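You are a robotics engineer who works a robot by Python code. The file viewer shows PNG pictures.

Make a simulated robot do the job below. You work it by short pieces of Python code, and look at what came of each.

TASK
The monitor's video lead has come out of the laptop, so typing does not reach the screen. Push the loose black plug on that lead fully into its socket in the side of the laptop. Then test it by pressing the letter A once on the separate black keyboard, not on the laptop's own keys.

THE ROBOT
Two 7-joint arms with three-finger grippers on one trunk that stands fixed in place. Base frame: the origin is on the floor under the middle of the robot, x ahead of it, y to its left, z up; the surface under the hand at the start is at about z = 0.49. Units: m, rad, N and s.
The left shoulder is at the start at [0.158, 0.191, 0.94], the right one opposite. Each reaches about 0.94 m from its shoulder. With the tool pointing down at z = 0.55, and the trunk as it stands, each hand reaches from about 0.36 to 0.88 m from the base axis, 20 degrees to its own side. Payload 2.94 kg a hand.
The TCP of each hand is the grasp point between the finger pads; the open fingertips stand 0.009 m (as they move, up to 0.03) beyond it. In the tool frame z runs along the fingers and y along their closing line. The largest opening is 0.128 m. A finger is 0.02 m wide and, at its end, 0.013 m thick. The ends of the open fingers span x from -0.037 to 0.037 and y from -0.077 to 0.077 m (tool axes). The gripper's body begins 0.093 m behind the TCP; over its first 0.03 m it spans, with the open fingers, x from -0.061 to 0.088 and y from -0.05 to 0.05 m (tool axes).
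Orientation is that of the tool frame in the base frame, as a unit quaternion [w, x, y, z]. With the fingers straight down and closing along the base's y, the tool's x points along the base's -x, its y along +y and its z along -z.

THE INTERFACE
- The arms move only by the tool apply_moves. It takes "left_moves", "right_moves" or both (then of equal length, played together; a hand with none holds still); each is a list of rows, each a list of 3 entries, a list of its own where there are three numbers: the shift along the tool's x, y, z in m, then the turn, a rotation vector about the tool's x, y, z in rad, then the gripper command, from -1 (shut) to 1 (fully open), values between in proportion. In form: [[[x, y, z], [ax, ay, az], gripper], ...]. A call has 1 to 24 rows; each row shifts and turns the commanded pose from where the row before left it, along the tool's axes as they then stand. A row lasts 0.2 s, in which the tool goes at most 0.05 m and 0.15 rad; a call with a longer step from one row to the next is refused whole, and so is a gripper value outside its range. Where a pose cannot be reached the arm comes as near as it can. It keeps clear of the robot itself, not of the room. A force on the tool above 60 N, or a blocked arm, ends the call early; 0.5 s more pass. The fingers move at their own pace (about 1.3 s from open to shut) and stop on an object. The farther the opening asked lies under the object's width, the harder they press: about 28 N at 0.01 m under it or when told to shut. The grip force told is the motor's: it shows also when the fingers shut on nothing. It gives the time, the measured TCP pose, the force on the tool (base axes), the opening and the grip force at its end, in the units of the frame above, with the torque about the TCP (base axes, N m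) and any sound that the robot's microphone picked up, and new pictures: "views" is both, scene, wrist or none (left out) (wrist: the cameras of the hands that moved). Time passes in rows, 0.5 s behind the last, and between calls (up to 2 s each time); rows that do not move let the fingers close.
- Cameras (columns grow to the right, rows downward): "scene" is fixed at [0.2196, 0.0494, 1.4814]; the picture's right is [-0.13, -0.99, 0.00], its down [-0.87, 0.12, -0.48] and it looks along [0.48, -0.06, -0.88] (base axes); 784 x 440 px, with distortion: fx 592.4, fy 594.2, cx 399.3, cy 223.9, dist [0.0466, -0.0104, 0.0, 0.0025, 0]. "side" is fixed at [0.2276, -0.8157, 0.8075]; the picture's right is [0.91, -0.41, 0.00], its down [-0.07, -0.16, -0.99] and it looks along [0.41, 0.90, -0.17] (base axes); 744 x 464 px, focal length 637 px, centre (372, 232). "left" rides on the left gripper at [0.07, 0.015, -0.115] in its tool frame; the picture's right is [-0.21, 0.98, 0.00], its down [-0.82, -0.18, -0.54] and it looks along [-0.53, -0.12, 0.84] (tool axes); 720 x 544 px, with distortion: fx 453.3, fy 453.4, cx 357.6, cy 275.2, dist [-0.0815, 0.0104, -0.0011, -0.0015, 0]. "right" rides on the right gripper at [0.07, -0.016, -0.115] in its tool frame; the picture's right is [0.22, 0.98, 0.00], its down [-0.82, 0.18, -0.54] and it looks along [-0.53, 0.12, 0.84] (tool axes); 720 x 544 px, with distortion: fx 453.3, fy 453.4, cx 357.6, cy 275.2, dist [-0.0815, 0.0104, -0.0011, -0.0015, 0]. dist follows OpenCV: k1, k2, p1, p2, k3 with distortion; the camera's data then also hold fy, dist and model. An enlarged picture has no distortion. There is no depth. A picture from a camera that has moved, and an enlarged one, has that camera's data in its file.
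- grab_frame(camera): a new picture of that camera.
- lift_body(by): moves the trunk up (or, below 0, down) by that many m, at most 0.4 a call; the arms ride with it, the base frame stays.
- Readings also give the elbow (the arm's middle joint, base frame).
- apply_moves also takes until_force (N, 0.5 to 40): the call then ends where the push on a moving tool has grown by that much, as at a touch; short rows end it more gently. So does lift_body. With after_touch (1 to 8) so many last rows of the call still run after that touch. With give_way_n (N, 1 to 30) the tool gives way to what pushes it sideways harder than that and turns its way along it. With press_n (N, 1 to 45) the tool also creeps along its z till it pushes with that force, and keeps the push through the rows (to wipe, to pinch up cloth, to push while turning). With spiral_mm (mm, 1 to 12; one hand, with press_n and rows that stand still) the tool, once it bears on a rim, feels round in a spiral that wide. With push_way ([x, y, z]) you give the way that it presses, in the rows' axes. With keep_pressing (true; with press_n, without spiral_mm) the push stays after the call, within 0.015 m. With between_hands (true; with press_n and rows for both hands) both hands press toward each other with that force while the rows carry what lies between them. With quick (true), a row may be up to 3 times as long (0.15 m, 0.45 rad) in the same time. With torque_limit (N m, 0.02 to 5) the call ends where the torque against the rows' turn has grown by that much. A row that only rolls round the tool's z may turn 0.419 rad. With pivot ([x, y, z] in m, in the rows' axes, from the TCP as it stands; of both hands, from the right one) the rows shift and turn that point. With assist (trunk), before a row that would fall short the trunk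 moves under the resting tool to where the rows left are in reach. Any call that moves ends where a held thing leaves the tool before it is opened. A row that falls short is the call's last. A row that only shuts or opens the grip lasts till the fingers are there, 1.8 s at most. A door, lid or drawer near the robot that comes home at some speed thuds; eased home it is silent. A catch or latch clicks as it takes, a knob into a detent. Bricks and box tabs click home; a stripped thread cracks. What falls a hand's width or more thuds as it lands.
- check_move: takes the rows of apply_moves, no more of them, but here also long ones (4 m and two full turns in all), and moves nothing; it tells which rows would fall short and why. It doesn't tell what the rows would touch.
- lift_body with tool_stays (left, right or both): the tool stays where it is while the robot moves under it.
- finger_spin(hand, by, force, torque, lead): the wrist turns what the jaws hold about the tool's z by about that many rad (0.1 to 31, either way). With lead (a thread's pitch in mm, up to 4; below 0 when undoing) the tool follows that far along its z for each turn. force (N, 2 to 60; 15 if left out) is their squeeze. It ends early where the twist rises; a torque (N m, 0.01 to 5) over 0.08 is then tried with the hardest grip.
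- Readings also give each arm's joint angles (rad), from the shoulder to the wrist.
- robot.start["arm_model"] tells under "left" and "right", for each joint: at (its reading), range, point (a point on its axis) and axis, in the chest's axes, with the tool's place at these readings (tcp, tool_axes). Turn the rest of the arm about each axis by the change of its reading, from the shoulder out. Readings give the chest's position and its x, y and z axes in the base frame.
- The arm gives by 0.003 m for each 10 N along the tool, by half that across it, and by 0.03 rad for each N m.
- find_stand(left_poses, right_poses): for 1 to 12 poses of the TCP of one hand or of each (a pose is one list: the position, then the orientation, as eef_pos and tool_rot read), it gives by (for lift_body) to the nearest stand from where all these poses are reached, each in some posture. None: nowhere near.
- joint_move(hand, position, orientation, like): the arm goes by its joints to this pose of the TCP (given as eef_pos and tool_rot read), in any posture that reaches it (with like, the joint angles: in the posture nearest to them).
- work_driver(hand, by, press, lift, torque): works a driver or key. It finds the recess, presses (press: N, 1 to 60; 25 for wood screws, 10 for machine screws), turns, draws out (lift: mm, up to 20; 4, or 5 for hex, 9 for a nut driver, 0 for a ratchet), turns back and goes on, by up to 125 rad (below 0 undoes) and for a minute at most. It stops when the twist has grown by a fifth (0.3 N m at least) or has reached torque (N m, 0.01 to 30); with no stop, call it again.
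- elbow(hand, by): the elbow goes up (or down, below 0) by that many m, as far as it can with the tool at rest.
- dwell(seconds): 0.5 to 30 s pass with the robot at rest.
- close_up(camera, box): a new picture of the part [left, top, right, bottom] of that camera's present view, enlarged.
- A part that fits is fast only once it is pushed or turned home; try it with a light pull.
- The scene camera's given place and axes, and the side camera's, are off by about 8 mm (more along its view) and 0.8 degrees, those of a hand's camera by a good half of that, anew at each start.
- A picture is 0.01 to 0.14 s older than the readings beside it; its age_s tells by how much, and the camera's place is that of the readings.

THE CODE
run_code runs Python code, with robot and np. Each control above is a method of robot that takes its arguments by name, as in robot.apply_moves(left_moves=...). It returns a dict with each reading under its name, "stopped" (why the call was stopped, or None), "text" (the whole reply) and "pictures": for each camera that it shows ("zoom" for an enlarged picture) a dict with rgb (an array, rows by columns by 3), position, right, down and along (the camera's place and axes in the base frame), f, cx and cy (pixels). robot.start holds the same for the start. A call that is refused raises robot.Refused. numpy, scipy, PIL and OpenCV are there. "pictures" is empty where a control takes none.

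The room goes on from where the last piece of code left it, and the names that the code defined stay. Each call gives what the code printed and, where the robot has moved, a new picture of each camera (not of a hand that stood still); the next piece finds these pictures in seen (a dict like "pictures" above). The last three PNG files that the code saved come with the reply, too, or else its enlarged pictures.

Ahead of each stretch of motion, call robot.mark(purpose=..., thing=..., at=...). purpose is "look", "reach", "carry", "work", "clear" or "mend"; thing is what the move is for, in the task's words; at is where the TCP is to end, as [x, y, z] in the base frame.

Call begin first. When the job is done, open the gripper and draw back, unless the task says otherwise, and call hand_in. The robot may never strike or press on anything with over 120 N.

Request:
begin()

```text
The code runs in /workdir/runs/start0.
clock: 0.0
left_eef_pos: [0.5105, 0.165, 0.8248]
left_tool_rot: [-0.001, 0.001, 1.0, 0.0]
left_wrist_force: [0.0, 0.5, 0.4]
left_torque: [0.01, 0.01, 0.01]
left_opening: 0.128
left_gripper_force: 0.0
left_joint angles: [1.765, 1.283, -0.51, 2.199, 1.765, -2.011, 1.339]
left_elbow: [0.4136, 0.4517, 0.9108]
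right_eef_pos: [0.5579, -0.348, 0.7812]
right_tool_rot: [0.0, 0.0, 1.0, -0.001]
right_wrist_force: [-0.2, 0.4, 0.1]
right_torque: [-0.02, 0.01, 0.02]
right_opening: 0.1277
right_gripper_force: 0.0
right_joint angles: [1.166, 1.606, -0.129, 1.951, 1.648, -1.827, 0.695]
right_elbow: [0.2855, -0.5326, 0.9307]
trunk travel left (down, up): [-0.154, 0.393]
chest position: [0.1104, 0.0003, 0.9505]
chest axes: [[0.7398, -0.0002, -0.6728], [0.0002, 1.0, 0.0], [0.6728, -0.0001, 0.7398]]
at 0 s; pictures: scene, right, left, side
```

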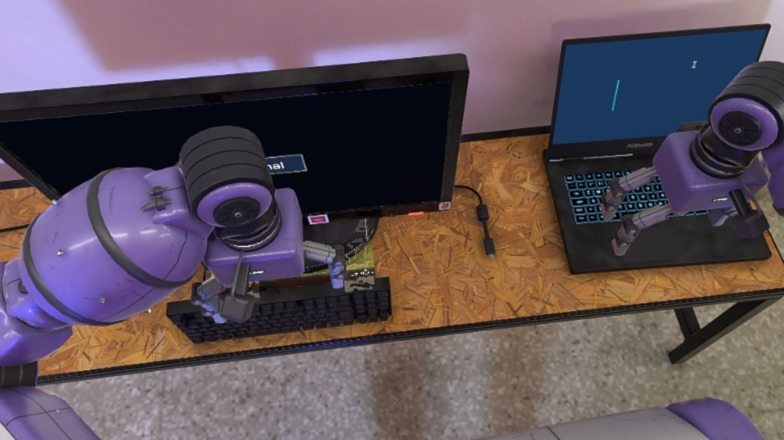

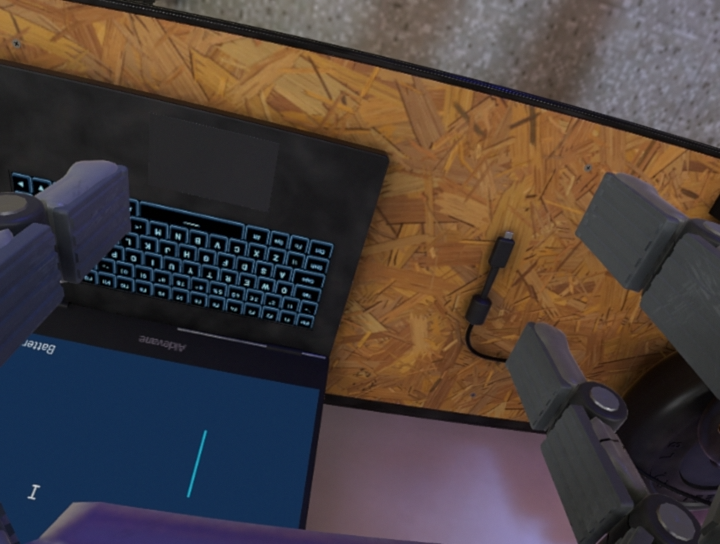

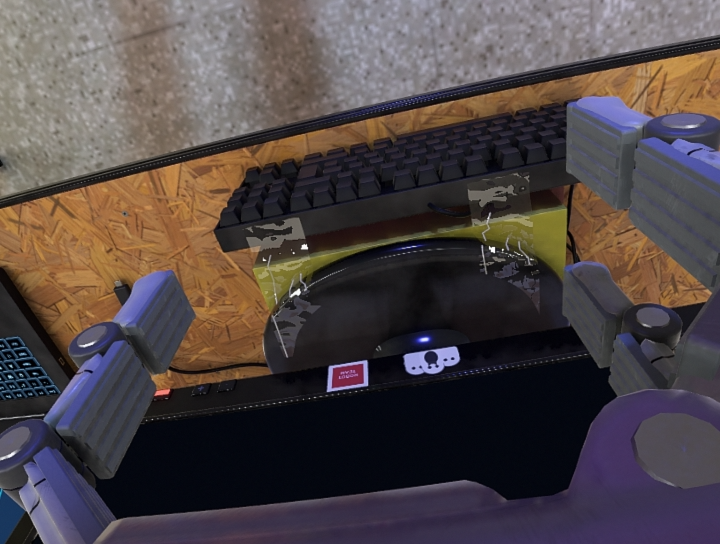

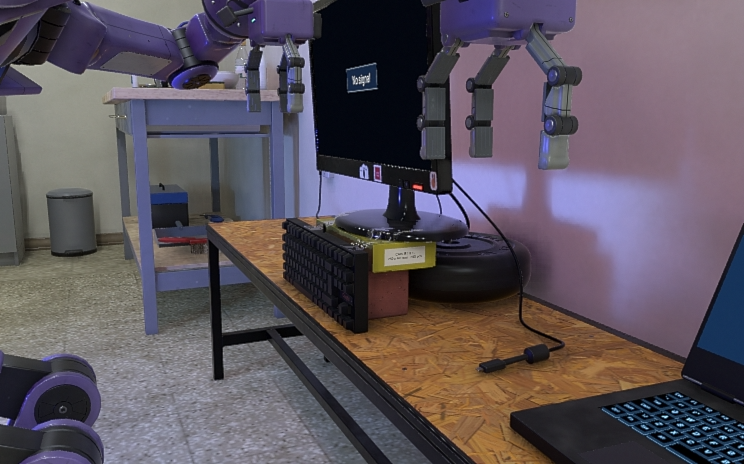

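```python
import numpy as np, json
from PIL import Image
S=robot.start
print(S.keys())
print(S['arm_model'])
for k,v in S['pictures'].items():
    print(k,{a:b for a,b in v.items() if a!='rgb'})
def cu(cam,box,name=None):
    r=robot.close_up(camera=cam,box=box)
    p=r['pictures']['zoom']
    if name: Image.fromarray(np.asarray(p['rgb']).astype(np.uint8)).save(name)
    return p
z1=cu('right',[440,210,580,370],'a.png')
z2=cu('side',[460,320,580,400],'b.png')
z3=cu('scene',[440,170,600,290],'c.png')
for z in (z1,z2,z3): print({a:b for a,b in z.items() if a!='rgb'}, z['rgb'].shape)
```

```text
dict_keys(['stopped', 'text', 'clock', 'left_eef_pos', 'left_tool_rot', 'left_wrist_force', 'left_torque', 'left_opening', 'left_gripper_force', 'left_joint angles', 'left_elbow', 'right_eef_pos', 'right_tool_rot', 'right_wrist_force', 'right_torque', 'right_opening', 'right_gripper_force', 'right_joint angles', 'right_elbow', 'trunk travel left (down, up)', 'chest position', 'chest axes', 'pictures', 'arm_model'])
{'left': {'at': [1.76435, 1.28334, -0.50964, 2.19911, 1.7647, -2.0101, 1.33919], 'range': [[-1.15192, 2.96706], [-0.40143, 2.56563], [-2.56563, 2.56563], [0.03491, 2.51327], [-2.86234, 2.86234], [-2.00713, 2.00713], [-3.00197, 3.00197]], 'point': [[0.02, 0.1256, 0.0], [0.0412, 0.191, 0.0246], [0.1006, 0.2744, 0.0625], [0.2463, 0.4522, 0.1766], [0.25, 0.367, 0.2491], [0.2196, 0.1656, 0.3526], [0.2566, 0.1656, 0.312]], 'axis': [[0.0, -0.9553, -0.2955], [-0.1924, -0.29, 0.9375], [-0.5439, -0.7637, -0.3479], [0.8069, -0.362, -0.4668], [0.1332, 0.8814, -0.4533], [-0.7202, -0.2281, -0.6552], [-0.6729, -0.0004, 0.7398]], 'slides': [False, False, False, False, False, False, False], 'tcp': [0.3797, 0.1657, 0.1766], 'tool_axes': [[-0.7398, 0.0015, -0.6729], [0.0008, 1.0, 0.0013],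 [0.6729, 0.0004, -0.7398]]}, 'right': {'at': [1.16553, 1.6057, -0.12846, 1.95145, 1.64742, -1.82684, 0.69464], 'range': [[-1.15192, 2.96706], [-0.40143, 2.56563], [-2.56563, 2.56563], [0.03491, 2.51327], [-2.86234, 2.86234], [-2.00713, 2.00713], [-3.00197, 3.00197]], 'point': [[0.02, -0.1256, 0.0], [0.0398, -0.1947, 0.0125], [0.0661, -0.2987, 0.0328], [0.1432, -0.5325, 0.1058], [0.1968, -0.4901, 0.1945], [0.2835, -0.3484, 0.3514], [0.3205, -0.3484, 0.3108]], 'axis': [[0.0, -0.9553, 0.2955], [-0.3943, -0.2716, -0.878], [0.2407, -0.9525, 0.1865], [-0.8291, -0.1019, 0.5498], [0.3791, 0.6203, 0.6867], [0.4733, -0.7676, 0.4322], [0.6732, -0.0013, -0.7395]], 'slides': [False, False, False, False, False, False, False], 'tcp': [0.4437, -0.3487, 0.1754], 'tool_axes': [[-0.7395, -0.001, -0.6732], [0.0001, 1.0, -0.0016], [0.6732, -0.0013, -0.7395]]}}
scene {'position': array([0.2196, 0.0494, 1.4814]), 'right': array([-0.1319, -0.9913,  0.    ]), 'down': array([-0.8692,  0.1156, -0.4808]), 'along': array([ 0.4766, -0.0634, -0.8768]), 'f': 592.4, 'cx': 399.3, 'cy': 223.9, 'fy': 594.2, 'dist': array([ 0.0466, -0.0104,  0.    ,  0.0025,  0.    ]), 'model': 'radial', 'age_s': 0.069}
right {'position': array([ 0.4855, -0.3646,  0.8942]), 'right': array([-0.2151,  0.9766, -0.001 ]), 'down': array([0.8215, 0.1815, 0.5406]), 'along': array([ 0.5281,  0.1154, -0.8413]), 'f': 453.3, 'cx': 357.6, 'cy': 275.2, 'fy': 453.4, 'dist': array([-0.0815,  0.0104, -0.0011, -0.0015,  0.    ]), 'model': 'radial', 'age_s': 0.027}
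left {'position': array([0.4409, 0.1804, 0.9403]), 'right': array([2.157e-01, 9.764e-01, 1.000e-04]), 'down': array([ 0.821 , -0.1814,  0.5413]), 'along': array([ 0.5286, -0.1167, -0.8409]), 'f': 453.3, 'cx': 357.6, 'cy': 275.2, 'fy': 453.4, 'dist': array([-0.0815,  0.0104, -0.0011, -0.0015,  0.    ]), 'model': 'radial', 'age_s': 0.044}
side {'position': array([ 0.2276, -0.8157,  0.8075]), 'right': array([ 0.9105, -0.4134,  0.    ]), 'down': array([-0.0709, -0.1561, -0.9852]), 'along': array([ 0.4073,  0.897 , -0.1715]), 'f': 637.4, 'cx': 372.0, 'cy': 232.0, 'age_s': 0.094}
{'position': array([ 0.4855, -0.3646,  0.8942]), 'right': array([-0.2151,  0.9766, -0.001 ]), 'down': array([0.8215, 0.1815, 0.5406]), 'along': array([ 0.5281,  0.1154, -0.8413]), 'f': 1510.0, 'cx': -158.4, 'cy': 221.8, 'age_s': 0.027} (546, 720, 3)
{'position': array([ 0.2276, -0.8157,  0.8075]), 'right': array([ 0.9105, -0.4134,  0.    ]), 'down': array([-0.0709, -0.1561, -0.9852]), 'along': array([ 0.4073,  0.897 , -0.1715]), 'f': 3697.0, 'cx': -486.4, 'cy': -510.4, 'age_s': 0.094} (464, 744, 3)
{'position': array([0.2196, 0.0494, 1.4814]), 'right': array([-0.1319, -0.9913,  0.    ]), 'down': array([-0.8692,  0.1156, -0.4808]), 'along': array([ 0.4766, -0.0634, -0.8768]), 'f': 2197.9, 'cx': -52.9, 'cy': 199.1, 'age_s': 0.069} (443, 784, 3)
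at 0 s; pictures: a.png, b.png, c.png
```

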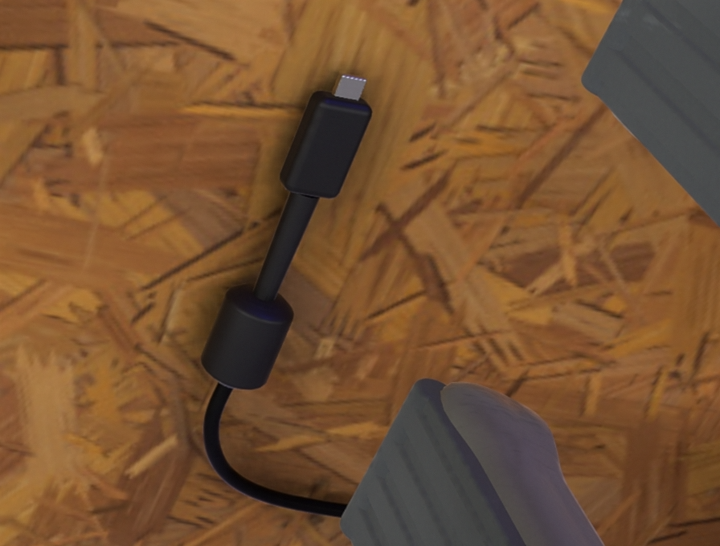

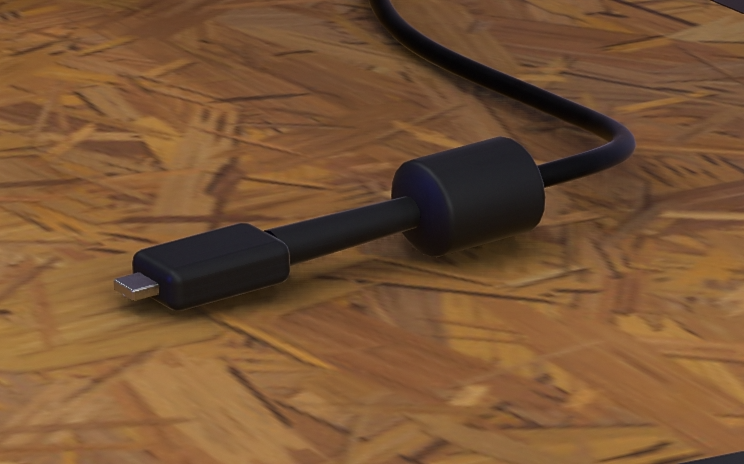

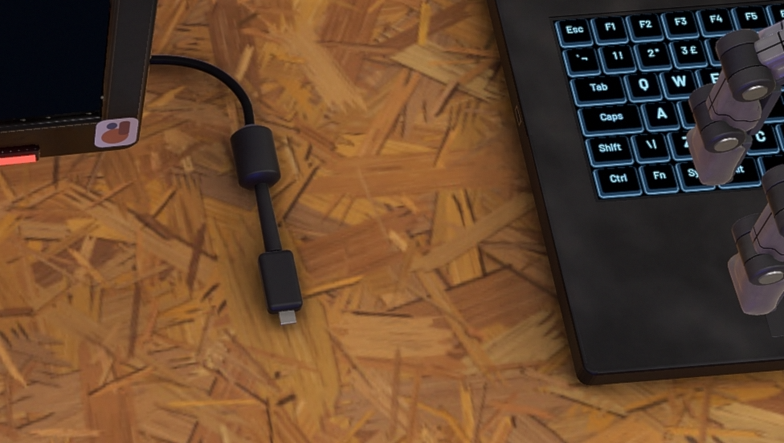

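```python
z4=cu('scene',[520,175,590,235],'a.png')
z5=cu('left',[0,250,130,400],'b.png')
z6=cu('side',[270,205,390,345],'c.png')
for z in (z4,z5,z6): print({a:b for a,b in z.items() if a!='rgb'}, z['rgb'].shape)
```

```text
{'position': array([0.2196, 0.0494, 1.4814]), 'right': array([-0.1319, -0.9913,  0.    ]), 'down': array([-0.8692,  0.1156, -0.4808]), 'along': array([ 0.4766, -0.0634, -0.8768]), 'f': 4404.7, 'cx': -759.2, 'cy': 361.1, 'age_s': 0.069} (443, 784, 3)
{'position': array([0.4409, 0.1804, 0.9403]), 'right': array([2.157e-01, 9.764e-01, 1.000e-04]), 'down': array([ 0.821 , -0.1814,  0.5413]), 'along': array([ 0.5286, -0.1167, -0.8409]), 'f': 1560.8, 'cx': 1371.4, 'cy': 89.9, 'age_s': 0.044} (546, 720, 3)
{'position': array([ 0.2276, -0.8157,  0.8075]), 'right': array([ 0.9105, -0.4134,  0.    ]), 'down': array([-0.0709, -0.1561, -0.9852]), 'along': array([ 0.4073,  0.897 , -0.1715]), 'f': 2112.6, 'cx': 511.2, 'cy': 89.5, 'age_s': 0.094} (464, 744, 3)
at 0 s; pictures: a.png, b.png, c.png
```

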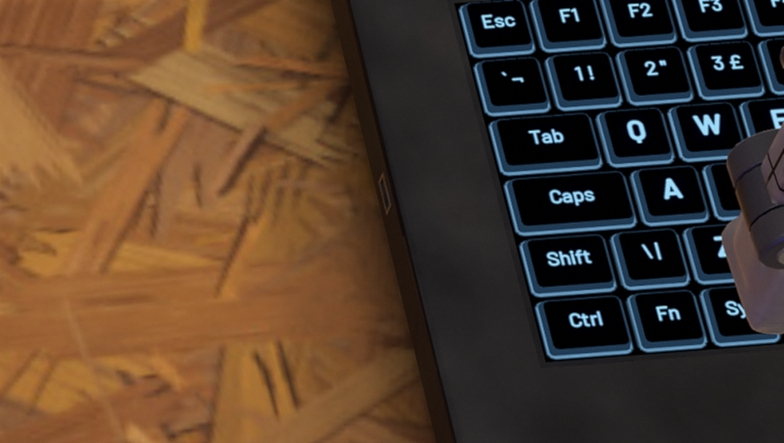

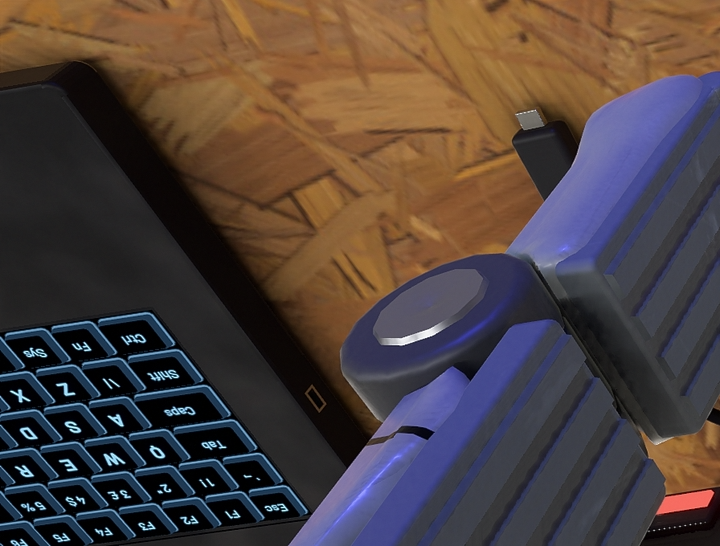

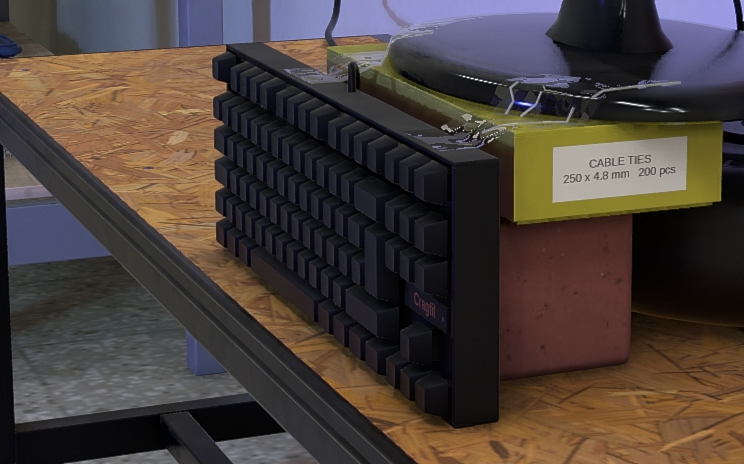

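```python
def sv(p,name,gamma=0.55):
    a=np.asarray(p['rgb']).astype(float)/255
    Image.fromarray((255*a**gamma).astype(np.uint8)).save(name)
z7=cu('left',[20,325,100,385]); sv(z7,'a.png')
z8=cu('scene',[520,140,620,280]); sv(z8,'b.png')
z9=cu('left',[0,240,160,330]); sv(z9,'c.png')
for z in (z7,z8,z9): print({a:b for a,b in z.items() if a in('f','cx','cy')}, z['rgb'].shape)
```

```text
{'f': 3620.2, 'cx': 2830.2, 'cy': -394.0} (546, 720, 3)
{'f': 1888.5, 'cx': -148.2, 'cy': 265.6} (443, 784, 3)
{'f': 1857.8, 'cx': 1540.8, 'cy': 229.2} (546, 720, 3)
at 0 s; pictures: a.png, b.png, c.png
```

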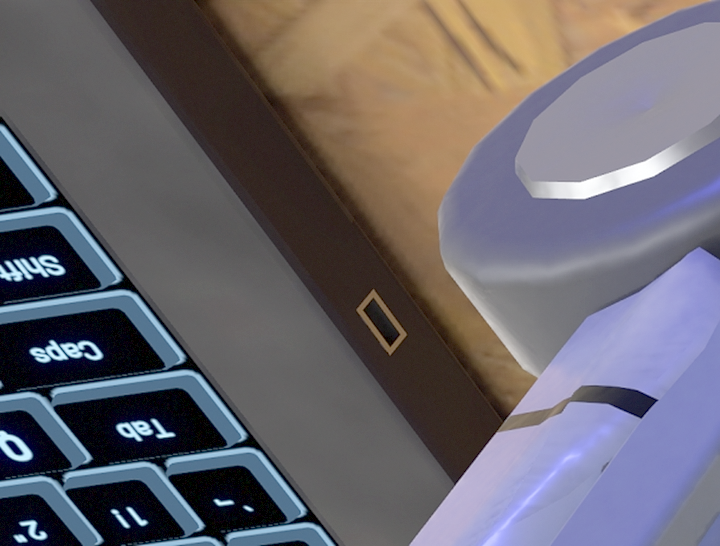

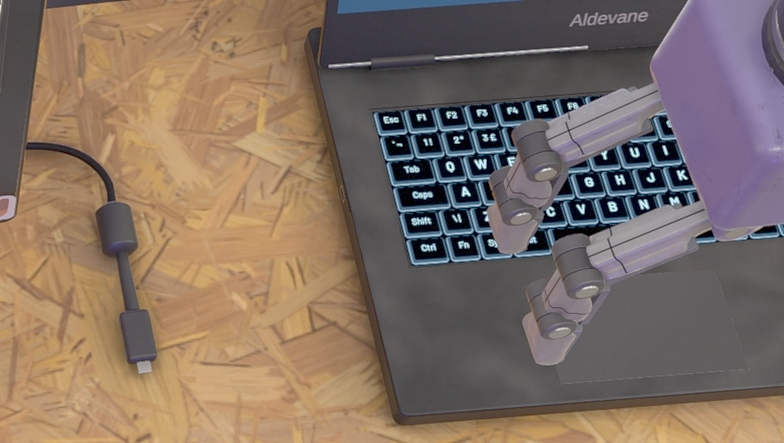

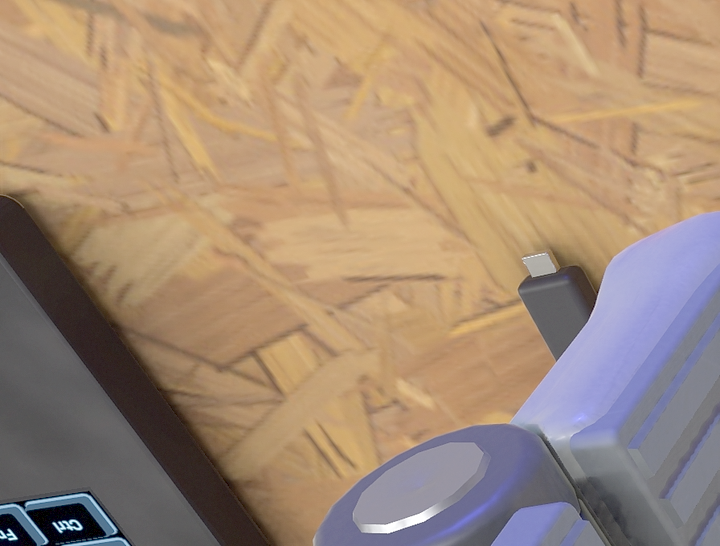

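```python
import cv2
from scipy.spatial.transform import Rotation as Rot
from scipy.optimize import least_squares
def ray(p,uv):
    u,v=uv
    if 'dist' in p and p.get('dist') is not None:
        K=np.array([[p['f'],0,p['cx']],[0,p.get('fy',p['f']),p['cy']],[0,0,1]])
        x,y=cv2.undistortPoints(np.array([[[u,v]]],float),K,np.array(p['dist'],float))[0,0]
    else:
        x,y=(u-p['cx'])/p['f'],(v-p['cy'])/p['f']
    d=x*np.array(p['right'])+y*np.array(p['down'])+np.array(p['along'])
    return np.array(p['position'],float),d/np.linalg.norm(d)
def tri(*obs):
    A=np.zeros((3,3));b=np.zeros(3);R=[]
    for p,uv in obs:
        o,d=ray(p,uv);M=np.eye(3)-np.outer(d,d);A+=M;b+=M@o;R.append((o,M))
    X=np.linalg.solve(A,b)
    return X.round(4),[round(float(np.linalg.norm(M@(X-o))),4) for o,M in R]
def onz(p,uv,z):
    o,d=ray(p,uv);return o+d*(z-o[2])/d[2]
print('tip',tri((z1,(354,77)),(z2,(123,286)),(z3,(289,323)),(z9,(535,256))))
print('sock',tri((z4,(384,193)),(z7,(382,322))))
print('ferrite',tri((z1,(247,337)),(z2,(468,196)),(z3,(255,157))))
print('bodyend',tri((z1,(304,194)),(z2,(272,236)),(z3,(276,252))))
print('A',tri((z4,(673,189)),(z5,(116,420))))
```

```text
tip (array([ 0.6628, -0.1733,  0.495 ]), [0.0087, 0.0036, 0.0075, 0.0083])
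sock (array([ 0.7792, -0.33  ,  0.4787]), [0.0038, 0.0038])
ferrite (array([ 0.7496, -0.1784,  0.5072]), [0.0067, 0.0038, 0.0031])
bodyend (array([ 0.6954, -0.1792,  0.5062]), [0.0062, 0.0039, 0.0025])
A (array([ 0.7643, -0.4016,  0.4898]), [0.0038, 0.0038])
at 0 s; pictures: none, as the robot has not moved
```

```python
import time
def Rc(p): 
    R=np.stack([p['right'],p['down'],p['along']],1).astype(float)
    U,_,Vt=np.linalg.svd(R);return U@Vt
def mosaic(cam,scale=3,box=None):
    """undistorted virtual picture at `scale` times the resolution"""
    base=robot.grab_frame(camera=cam); bp=base['pictures'][cam]
    H,W=bp['rgb'].shape[:2]
    if box is None: box=[0,0,W,H]
    f=bp['f']*scale; m=40
    cx=(bp['cx']+m)*scale; cy=(bp['cy']+m)*scale
    out=np.zeros((int((H+2*m)*scale),int((W+2*m)*scale),3),np.uint8)
    nx=int(np.ceil((box[2]-box[0])/(W/scale)-1e-6)); ny=int(np.ceil((box[3]-box[1])/(H/scale)-1e-6))
    xs=np.linspace(box[0],box[2],nx+1); ys=np.linspace(box[1],box[3],ny+1)
    for i in range(nx):
        for j in range(ny):
            z=robot.close_up(camera=cam,box=[int(xs[i]),int(ys[j]),int(xs[i+1]),int(ys[j+1])])['pictures']['zoom']
            s=f/z['f']
            M=np.array([[s,0,cx-s*z['cx']],[0,s,cy-s*z['cy']]])
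            im=cv2.warpAffine(np.asarray(z['rgb']).astype(np.uint8),M,out.shape[1::-1],flags=cv2.INTER_LINEAR)
            mk=cv2.warpAffine(np.full(z['rgb'].shape[:2],255,np.uint8),M,out.shape[1::-1],flags=cv2.INTER_LINEAR)==255
            out[mk]=im[mk]
    return dict(rgb=out,position=np.array(z['position']),right=np.array(z['right']),down=np.array(z['down']),along=np.array(z['along']),f=f,cx=cx,cy=cy,cam=cam)
t=time.time()
M0={c:mosaic(c,3) for c in ('scene','side','left','right')}
print(time.time()-t)
for c,n in (('scene','a.png'),('side','b.png'),('left','c.png')):
    Image.fromarray(M0[c]['rgb']).save(n); print(M0[c]['rgb'].shape)
```

```text
49.25601124763489
(1560, 2592, 3)
(1632, 2472, 3)
(1872, 2400, 3)
at 0 s; pictures: none, as the robot has not moved
```

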